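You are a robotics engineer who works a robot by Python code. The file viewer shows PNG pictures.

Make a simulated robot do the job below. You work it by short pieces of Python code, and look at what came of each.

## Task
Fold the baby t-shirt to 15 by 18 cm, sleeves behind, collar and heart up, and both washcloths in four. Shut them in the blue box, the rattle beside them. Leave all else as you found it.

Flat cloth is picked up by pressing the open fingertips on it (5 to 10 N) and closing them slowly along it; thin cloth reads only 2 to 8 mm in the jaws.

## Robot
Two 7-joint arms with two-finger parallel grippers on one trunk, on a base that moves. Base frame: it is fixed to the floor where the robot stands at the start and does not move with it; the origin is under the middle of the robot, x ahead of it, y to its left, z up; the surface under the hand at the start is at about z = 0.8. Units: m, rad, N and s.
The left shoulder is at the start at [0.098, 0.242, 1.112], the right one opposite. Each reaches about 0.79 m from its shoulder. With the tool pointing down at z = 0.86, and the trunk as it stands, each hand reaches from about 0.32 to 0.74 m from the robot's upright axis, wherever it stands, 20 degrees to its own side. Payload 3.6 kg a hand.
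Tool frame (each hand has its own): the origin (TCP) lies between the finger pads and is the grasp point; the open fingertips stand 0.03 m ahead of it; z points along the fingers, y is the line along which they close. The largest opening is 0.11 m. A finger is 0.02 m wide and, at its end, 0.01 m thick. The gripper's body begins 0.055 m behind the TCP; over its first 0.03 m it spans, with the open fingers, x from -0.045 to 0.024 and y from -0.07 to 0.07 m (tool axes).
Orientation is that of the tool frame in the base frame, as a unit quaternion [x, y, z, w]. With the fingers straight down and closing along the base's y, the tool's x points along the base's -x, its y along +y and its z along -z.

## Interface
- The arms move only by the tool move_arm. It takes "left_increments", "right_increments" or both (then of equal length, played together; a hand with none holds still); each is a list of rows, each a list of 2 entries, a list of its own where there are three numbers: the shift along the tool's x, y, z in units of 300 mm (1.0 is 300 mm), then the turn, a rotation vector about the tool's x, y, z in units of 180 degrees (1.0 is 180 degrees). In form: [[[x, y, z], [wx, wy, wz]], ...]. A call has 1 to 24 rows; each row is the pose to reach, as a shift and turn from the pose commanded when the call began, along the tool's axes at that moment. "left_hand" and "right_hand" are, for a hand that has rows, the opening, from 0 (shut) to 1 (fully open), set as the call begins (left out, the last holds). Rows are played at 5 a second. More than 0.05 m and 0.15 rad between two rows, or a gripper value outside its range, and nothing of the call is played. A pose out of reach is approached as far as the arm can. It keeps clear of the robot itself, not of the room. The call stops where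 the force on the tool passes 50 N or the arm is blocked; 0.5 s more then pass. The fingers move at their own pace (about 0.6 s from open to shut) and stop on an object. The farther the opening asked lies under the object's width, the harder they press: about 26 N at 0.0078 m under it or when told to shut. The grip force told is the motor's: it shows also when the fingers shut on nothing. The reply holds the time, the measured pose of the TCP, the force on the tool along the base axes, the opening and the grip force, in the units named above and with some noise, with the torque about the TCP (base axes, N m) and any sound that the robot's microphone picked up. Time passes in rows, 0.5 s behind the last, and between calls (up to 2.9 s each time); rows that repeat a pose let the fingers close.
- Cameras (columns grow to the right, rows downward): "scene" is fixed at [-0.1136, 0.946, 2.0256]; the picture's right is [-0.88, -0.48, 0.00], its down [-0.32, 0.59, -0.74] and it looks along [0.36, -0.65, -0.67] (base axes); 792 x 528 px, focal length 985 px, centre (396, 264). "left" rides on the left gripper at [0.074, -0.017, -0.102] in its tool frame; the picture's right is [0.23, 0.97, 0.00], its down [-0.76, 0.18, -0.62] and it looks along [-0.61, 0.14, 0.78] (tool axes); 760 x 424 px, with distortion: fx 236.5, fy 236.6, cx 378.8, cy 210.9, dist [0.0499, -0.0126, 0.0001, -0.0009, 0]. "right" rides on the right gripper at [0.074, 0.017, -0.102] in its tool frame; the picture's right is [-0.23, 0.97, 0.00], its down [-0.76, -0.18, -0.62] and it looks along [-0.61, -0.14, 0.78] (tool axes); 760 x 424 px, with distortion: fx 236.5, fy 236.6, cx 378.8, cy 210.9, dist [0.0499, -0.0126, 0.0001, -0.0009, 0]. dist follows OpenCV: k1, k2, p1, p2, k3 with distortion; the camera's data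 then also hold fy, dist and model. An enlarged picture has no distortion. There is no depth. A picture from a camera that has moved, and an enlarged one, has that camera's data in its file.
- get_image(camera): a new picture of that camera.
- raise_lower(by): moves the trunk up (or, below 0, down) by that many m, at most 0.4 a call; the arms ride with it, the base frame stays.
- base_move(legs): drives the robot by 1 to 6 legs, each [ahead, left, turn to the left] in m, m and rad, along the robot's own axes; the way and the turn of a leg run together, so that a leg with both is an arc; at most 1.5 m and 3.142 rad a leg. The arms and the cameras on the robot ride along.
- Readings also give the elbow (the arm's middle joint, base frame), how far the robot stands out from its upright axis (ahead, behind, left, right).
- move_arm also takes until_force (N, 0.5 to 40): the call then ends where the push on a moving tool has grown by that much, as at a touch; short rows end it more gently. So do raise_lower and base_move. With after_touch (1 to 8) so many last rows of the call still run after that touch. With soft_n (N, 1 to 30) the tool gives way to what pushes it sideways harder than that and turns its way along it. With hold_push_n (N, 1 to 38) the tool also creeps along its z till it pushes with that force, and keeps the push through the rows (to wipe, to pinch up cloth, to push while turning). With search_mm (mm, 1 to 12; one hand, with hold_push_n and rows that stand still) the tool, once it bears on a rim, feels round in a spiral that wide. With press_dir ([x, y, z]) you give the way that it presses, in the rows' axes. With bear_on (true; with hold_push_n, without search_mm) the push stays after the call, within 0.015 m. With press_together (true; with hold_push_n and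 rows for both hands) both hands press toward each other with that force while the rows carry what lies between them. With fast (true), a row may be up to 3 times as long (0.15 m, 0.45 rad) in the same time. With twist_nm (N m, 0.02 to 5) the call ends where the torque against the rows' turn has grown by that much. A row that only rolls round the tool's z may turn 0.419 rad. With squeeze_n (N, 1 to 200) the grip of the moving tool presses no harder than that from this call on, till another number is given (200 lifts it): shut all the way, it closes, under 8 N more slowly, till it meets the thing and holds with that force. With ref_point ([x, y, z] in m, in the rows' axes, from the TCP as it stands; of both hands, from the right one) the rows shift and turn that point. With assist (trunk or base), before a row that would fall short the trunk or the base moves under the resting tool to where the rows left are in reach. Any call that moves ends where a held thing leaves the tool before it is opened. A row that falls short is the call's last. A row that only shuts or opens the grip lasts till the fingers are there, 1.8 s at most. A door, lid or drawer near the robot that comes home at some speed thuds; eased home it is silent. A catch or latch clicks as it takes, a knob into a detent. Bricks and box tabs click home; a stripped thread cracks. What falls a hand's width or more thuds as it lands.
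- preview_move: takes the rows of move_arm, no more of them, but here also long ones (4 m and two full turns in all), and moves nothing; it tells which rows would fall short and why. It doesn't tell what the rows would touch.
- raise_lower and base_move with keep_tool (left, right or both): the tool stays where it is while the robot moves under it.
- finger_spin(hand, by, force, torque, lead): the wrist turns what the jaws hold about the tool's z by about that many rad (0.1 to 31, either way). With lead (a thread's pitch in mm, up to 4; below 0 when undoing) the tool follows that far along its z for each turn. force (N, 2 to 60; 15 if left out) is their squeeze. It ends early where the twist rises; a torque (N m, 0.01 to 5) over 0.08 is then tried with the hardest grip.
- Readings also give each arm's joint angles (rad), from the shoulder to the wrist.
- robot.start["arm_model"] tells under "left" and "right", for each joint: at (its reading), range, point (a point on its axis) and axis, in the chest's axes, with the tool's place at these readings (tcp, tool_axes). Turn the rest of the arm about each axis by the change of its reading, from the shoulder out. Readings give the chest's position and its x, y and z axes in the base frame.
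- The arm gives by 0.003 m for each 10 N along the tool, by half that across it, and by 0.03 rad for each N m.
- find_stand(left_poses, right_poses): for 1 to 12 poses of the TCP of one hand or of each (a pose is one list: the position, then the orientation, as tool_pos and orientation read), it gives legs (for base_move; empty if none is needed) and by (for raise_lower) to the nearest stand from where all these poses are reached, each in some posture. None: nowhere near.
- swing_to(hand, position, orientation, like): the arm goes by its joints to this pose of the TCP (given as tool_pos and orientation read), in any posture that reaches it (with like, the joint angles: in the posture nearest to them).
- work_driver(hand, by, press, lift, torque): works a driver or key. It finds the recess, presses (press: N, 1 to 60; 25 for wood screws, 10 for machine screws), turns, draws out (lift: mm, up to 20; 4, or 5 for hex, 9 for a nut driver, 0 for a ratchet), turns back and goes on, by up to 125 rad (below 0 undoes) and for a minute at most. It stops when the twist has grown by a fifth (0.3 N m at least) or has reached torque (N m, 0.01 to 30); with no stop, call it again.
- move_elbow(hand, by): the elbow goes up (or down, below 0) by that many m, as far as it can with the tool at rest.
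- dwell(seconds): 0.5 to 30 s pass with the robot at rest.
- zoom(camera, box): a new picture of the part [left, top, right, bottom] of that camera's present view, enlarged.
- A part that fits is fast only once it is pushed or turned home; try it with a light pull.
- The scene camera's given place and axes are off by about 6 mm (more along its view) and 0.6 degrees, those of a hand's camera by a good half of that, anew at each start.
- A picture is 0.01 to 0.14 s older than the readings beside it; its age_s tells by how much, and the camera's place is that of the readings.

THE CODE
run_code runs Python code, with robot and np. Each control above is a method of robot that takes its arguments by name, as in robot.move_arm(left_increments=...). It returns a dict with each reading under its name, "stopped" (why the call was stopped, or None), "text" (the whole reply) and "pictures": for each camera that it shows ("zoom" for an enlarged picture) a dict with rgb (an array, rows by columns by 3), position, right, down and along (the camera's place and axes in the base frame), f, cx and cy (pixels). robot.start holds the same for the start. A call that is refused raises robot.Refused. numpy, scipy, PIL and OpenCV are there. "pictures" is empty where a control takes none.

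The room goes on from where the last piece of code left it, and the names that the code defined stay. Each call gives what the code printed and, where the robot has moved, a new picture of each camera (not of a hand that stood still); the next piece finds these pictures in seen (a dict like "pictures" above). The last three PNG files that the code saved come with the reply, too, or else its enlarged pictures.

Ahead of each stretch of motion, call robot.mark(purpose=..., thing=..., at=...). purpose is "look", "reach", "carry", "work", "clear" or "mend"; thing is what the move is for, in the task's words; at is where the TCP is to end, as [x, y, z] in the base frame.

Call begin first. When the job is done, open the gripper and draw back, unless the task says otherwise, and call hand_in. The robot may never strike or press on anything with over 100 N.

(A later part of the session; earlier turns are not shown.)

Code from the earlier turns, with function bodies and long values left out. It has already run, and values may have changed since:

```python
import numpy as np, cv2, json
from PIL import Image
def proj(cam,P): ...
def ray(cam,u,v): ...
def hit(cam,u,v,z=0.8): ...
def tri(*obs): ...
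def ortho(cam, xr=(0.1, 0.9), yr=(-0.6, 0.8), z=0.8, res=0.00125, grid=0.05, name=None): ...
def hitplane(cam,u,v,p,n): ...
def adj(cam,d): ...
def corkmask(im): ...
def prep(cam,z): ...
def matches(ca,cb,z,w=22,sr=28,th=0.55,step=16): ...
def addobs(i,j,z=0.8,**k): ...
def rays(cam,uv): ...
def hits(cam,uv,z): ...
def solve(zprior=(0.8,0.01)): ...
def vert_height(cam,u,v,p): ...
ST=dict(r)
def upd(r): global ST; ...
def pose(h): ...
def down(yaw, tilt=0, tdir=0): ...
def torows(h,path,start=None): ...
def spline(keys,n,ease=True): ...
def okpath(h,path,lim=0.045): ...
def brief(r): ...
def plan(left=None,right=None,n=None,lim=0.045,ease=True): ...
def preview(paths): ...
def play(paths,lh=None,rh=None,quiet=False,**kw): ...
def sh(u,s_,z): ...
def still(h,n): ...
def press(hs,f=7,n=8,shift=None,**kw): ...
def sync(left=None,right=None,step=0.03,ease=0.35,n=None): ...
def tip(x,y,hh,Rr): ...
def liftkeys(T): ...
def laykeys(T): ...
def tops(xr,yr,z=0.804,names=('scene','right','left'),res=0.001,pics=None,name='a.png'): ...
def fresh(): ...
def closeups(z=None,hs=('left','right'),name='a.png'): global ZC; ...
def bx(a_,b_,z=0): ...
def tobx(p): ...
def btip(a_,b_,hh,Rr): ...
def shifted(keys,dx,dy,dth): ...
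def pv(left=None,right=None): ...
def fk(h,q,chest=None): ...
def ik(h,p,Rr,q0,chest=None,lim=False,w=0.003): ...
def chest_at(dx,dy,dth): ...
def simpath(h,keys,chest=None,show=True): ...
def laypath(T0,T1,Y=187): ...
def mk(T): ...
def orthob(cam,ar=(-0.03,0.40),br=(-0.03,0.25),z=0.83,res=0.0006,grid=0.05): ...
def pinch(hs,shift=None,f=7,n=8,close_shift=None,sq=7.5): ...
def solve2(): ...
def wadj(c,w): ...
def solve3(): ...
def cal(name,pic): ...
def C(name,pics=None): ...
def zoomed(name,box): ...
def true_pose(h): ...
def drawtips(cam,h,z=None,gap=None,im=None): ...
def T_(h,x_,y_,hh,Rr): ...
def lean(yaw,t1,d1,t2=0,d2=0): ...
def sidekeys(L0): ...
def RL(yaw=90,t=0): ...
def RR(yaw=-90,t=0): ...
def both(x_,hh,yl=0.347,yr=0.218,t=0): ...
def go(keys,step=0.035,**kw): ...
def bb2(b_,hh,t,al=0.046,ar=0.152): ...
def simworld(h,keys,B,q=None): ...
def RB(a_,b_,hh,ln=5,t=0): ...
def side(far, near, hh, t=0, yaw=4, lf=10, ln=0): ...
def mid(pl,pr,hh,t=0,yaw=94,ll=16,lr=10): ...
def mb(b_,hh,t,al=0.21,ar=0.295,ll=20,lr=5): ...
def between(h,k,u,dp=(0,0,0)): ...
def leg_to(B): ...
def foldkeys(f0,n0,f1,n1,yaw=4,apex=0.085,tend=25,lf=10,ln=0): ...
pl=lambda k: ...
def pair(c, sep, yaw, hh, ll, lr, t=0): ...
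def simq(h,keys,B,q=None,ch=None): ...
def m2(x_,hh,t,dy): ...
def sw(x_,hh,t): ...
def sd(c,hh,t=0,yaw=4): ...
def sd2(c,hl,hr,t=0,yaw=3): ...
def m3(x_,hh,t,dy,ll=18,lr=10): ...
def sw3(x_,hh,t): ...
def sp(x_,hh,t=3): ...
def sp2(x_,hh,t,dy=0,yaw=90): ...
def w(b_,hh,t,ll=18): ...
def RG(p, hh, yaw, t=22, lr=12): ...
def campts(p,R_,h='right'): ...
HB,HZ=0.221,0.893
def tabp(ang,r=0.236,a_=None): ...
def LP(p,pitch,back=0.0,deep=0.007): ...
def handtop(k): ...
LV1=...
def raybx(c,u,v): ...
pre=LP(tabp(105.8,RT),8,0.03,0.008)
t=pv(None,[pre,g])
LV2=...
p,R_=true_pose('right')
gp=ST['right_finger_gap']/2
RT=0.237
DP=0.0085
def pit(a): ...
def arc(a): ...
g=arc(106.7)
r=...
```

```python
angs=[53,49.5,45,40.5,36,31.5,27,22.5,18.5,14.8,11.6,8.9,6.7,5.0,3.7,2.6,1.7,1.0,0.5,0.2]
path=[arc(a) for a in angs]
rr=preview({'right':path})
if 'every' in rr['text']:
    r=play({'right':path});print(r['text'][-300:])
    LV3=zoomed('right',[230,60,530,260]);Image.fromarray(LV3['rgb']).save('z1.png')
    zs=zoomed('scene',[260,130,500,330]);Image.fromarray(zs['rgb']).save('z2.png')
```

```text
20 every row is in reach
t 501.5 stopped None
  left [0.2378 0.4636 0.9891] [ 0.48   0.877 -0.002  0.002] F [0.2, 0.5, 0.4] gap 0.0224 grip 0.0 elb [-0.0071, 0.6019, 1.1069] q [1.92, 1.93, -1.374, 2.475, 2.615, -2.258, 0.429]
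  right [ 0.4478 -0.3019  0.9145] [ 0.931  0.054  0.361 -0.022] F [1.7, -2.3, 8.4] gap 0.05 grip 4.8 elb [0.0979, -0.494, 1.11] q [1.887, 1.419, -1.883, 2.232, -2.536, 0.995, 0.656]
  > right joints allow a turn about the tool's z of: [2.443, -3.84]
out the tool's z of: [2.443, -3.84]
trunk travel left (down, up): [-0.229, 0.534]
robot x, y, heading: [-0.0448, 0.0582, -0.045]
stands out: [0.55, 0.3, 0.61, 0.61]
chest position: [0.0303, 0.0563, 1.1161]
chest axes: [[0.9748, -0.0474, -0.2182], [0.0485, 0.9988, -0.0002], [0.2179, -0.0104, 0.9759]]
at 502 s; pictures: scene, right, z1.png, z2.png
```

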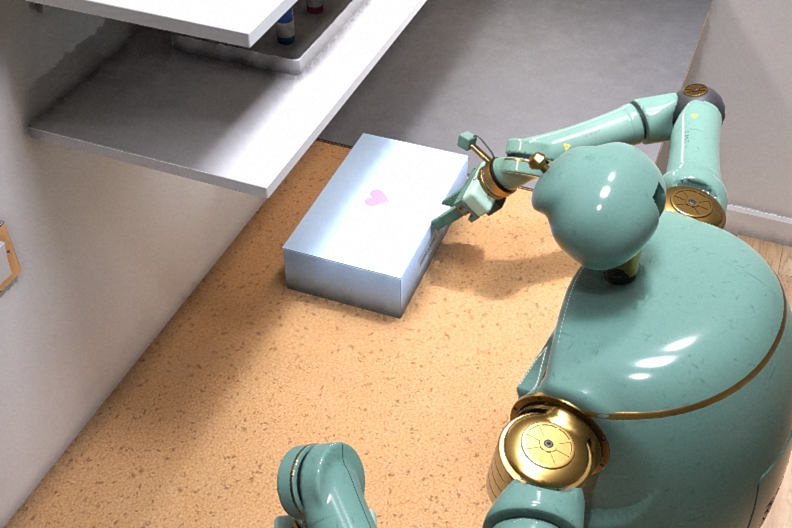

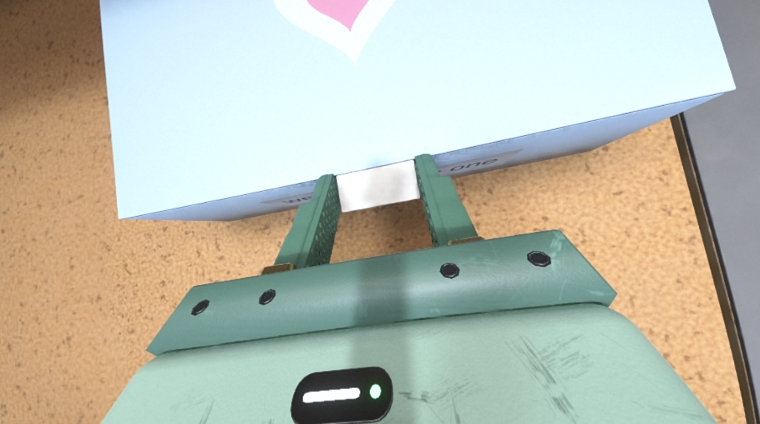

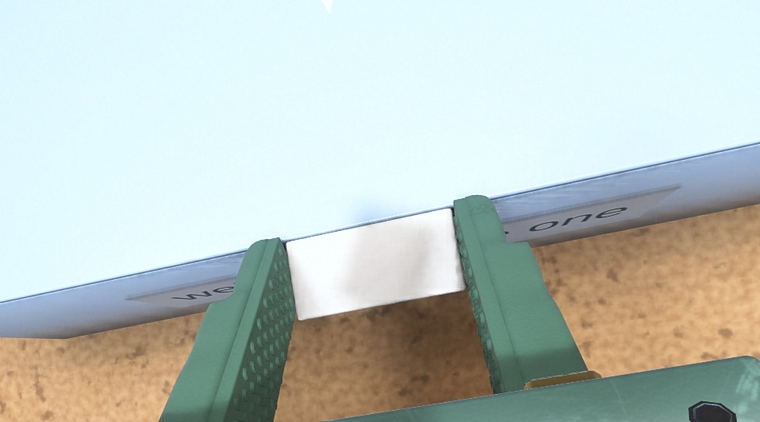

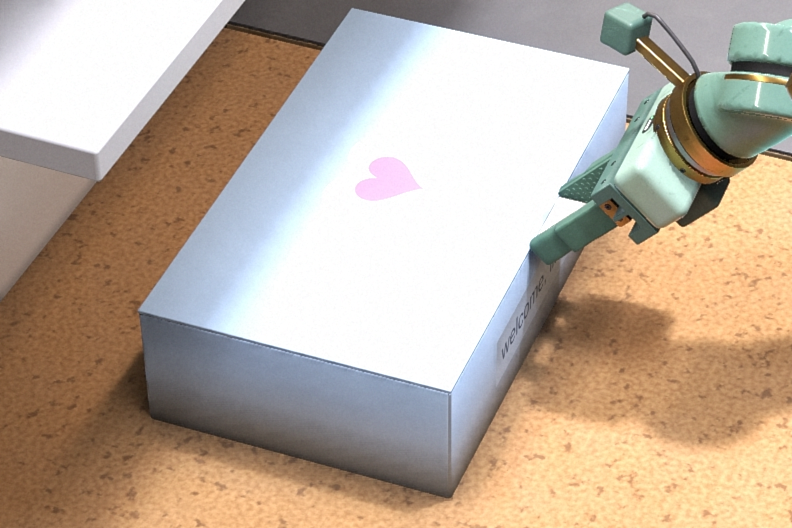

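```python
p,R_=pose('right')
k1=(p+np.array([-0.001,0,0.003]),R_)
ks=[(p-R_.apply([0,0,0.035])+[0,0.002,0.004],R_),(np.array([0.395,-0.235,1.01]),down(7,28,7))]
t=pv(None,[k1]+ks);print(t)
o=simq('right',ks,ST['robot x, y, heading']);print([np.round(a[2],3) for a in o])
if t.startswith('every') and max(a[2][0] for a in o)<0.37:
    robot.mark(purpose='clear',thing='blue box, shut',at=list(map(float,ks[-1][0])))
    r=upd(robot.move_arm(right_increments=torows('right',[k1,k1]),left_increments=still('left',2),right_hand=1.0,left_hand=1.0,squeeze_n=200));brief(r)
    r=play(sync(None,ks,step=0.025))
    print(r['text'][-200:])
    P=fresh()
    zs=zoomed('scene',[260,130,500,330]);Image.fromarray(zs['rgb']).save('z2.png')
    zs2=zoomed('scene',[370,230,450,320]);Image.fromarray(zs2['rgb']).save('z1.png')
    Image.fromarray(np.hstack([robot.start['pictures']['scene']['rgb'],P['scene']['rgb']])).save('cmp.png')
    cs=C('scene',P)
    for nm,(u,v) in{'front-left top':(450,391),'back-left top':(139,311),'front-right top':(630,69)}.items(): print(nm,np.round(tobx(hit(zs,u,v,0.896)),3))
```

```text
every row is in reach
[array([ 0.336, -0.429,  1.112]), array([ 0.327, -0.361,  1.153])]
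t 502.7 stopped None
  left [0.2379 0.4634 0.9894] [ 0.48   0.877 -0.002  0.001] F [0.2, 0.4, 0.0] gap 0.11 grip 0.0 elb [-0.006, 0.602, 1.1071] q [1.916, 1.929, -1.368, 2.475, 2.618, -2.26, 0.431]
  right [ 0.4468 -0.3015  0.9136] [ 0.933  0.053  0.356 -0.023] F [-0.5, -0.1, 1.2] gap 0.11 grip 0.0 elb [0.0979, -0.494, 1.11] q [1.887, 1.419, -1.88, 2.232, -2.524, 1.0, 0.649]
  > left joints allow a turn about the tool's z of: [3.665, -3.491]
  > right joints allow a turn about the tool's z of: [2.443, -3.84]
t 504.7 stopped None
  left [0.2381 0.4635 0.9892] [ 0.48   0.877 -0.002  0.001] F [0.2, 0.5, 0.5] gap 0.11 grip 0.1 elb [-0.006, 0.602, 1.1071] q [1.916, 1.929, -1.37, 2.475, 2.616, -2.258, 0.431]
  right [ 0.3954 -0.2356  1.0104] [ 0.969  0.06   0.241 -0.017] F [-0.5, -0.3, 0.6] gap 0.11 grip 0.1 elb [0.137, -0.481, 1.152] q [2.169, 1.269, -1.723, 2.361, -2.211, 1.604, 0.473]
  > right joints allow a turn about the tool's z of: [2.618, -3.491]
ng: [-0.0448, 0.0582, -0.045]
stands out: [0.5, 0.3, 0.61, 0.59]
chest position: [0.0307, 0.0564, 1.1161]
chest axes: [[0.9747, -0.0474, -0.2186], [0.0485, 0.9988, -0.0002], [0.2183, -0.0104, 0.9758]]
front-left top [ 0.003 -0.005  0.896]
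back-left top [0.003 0.213 0.896]
front-right top [ 0.372 -0.005  0.896]
at 505 s; pictures: scene, right, left, z2.png, z1.png, cmp.png
```

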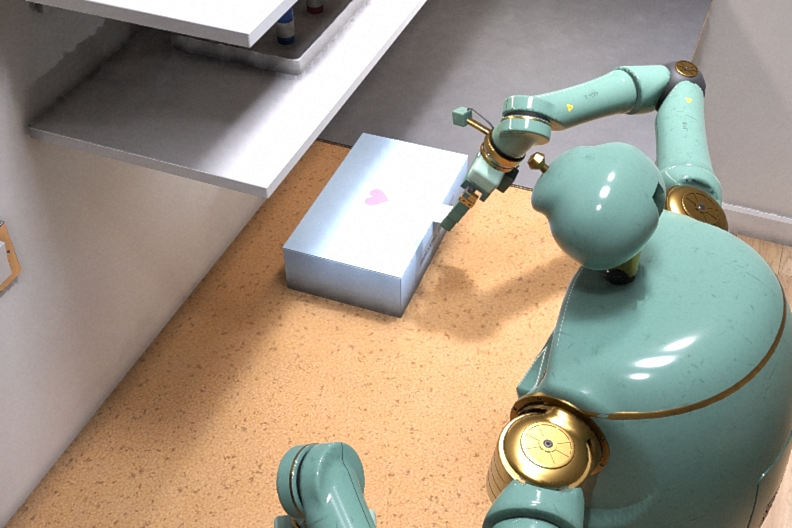

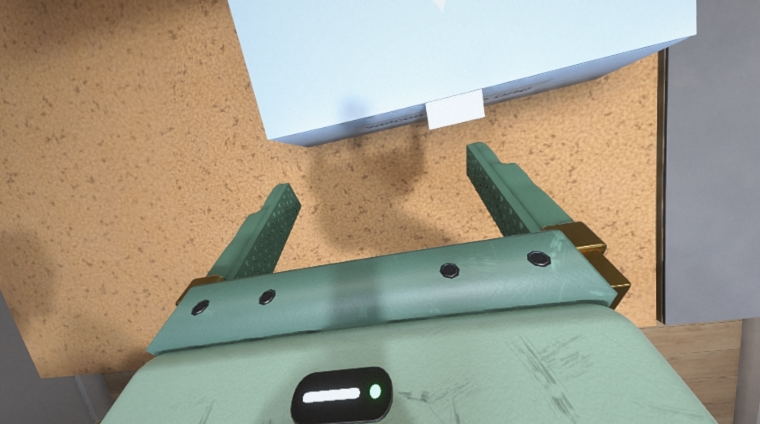

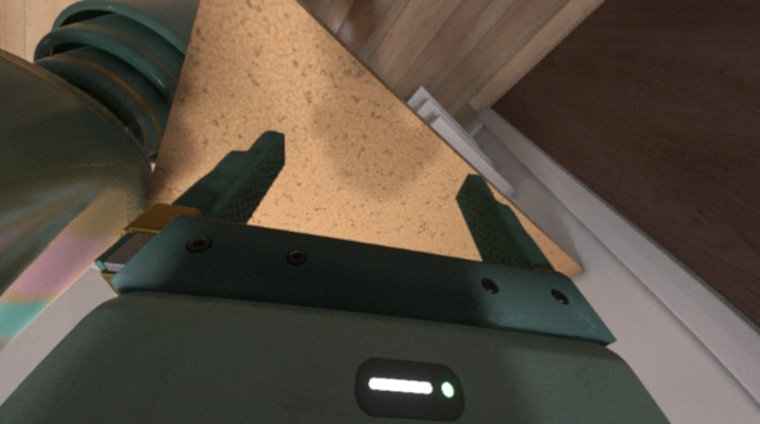

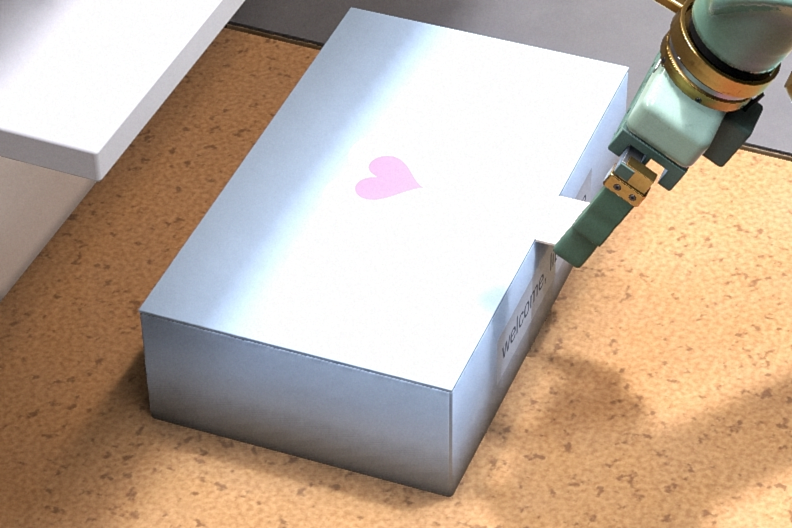

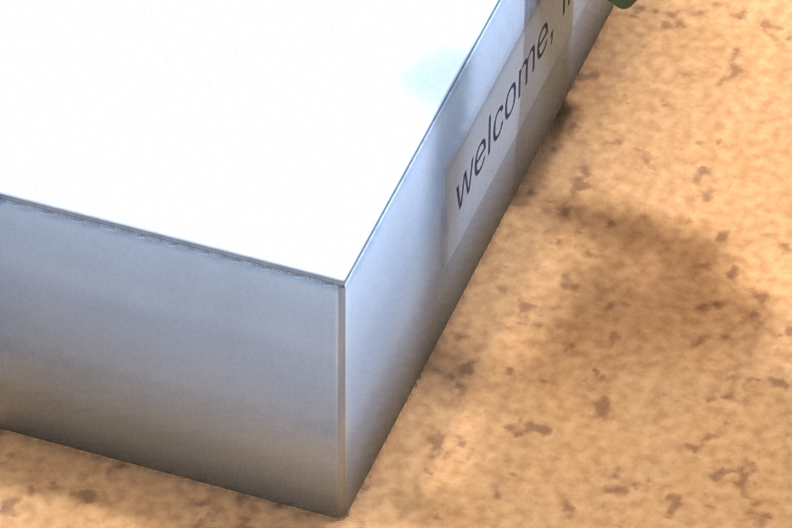

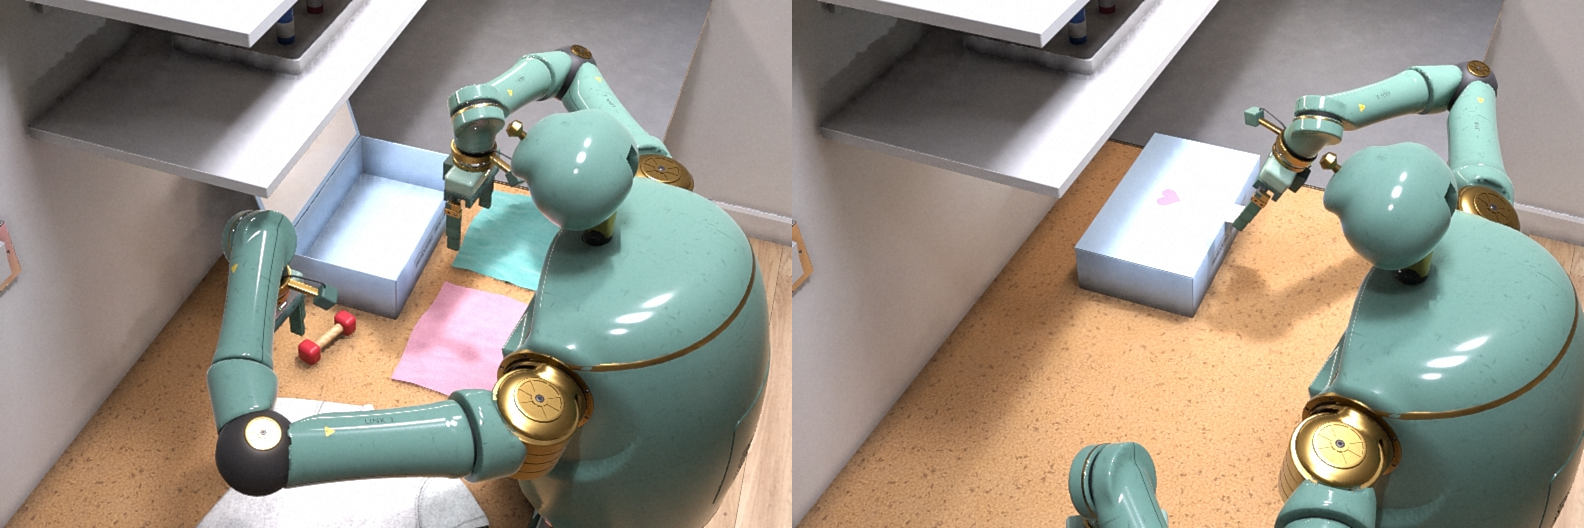

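Request:
hand_in()

```text
Handed in.
```

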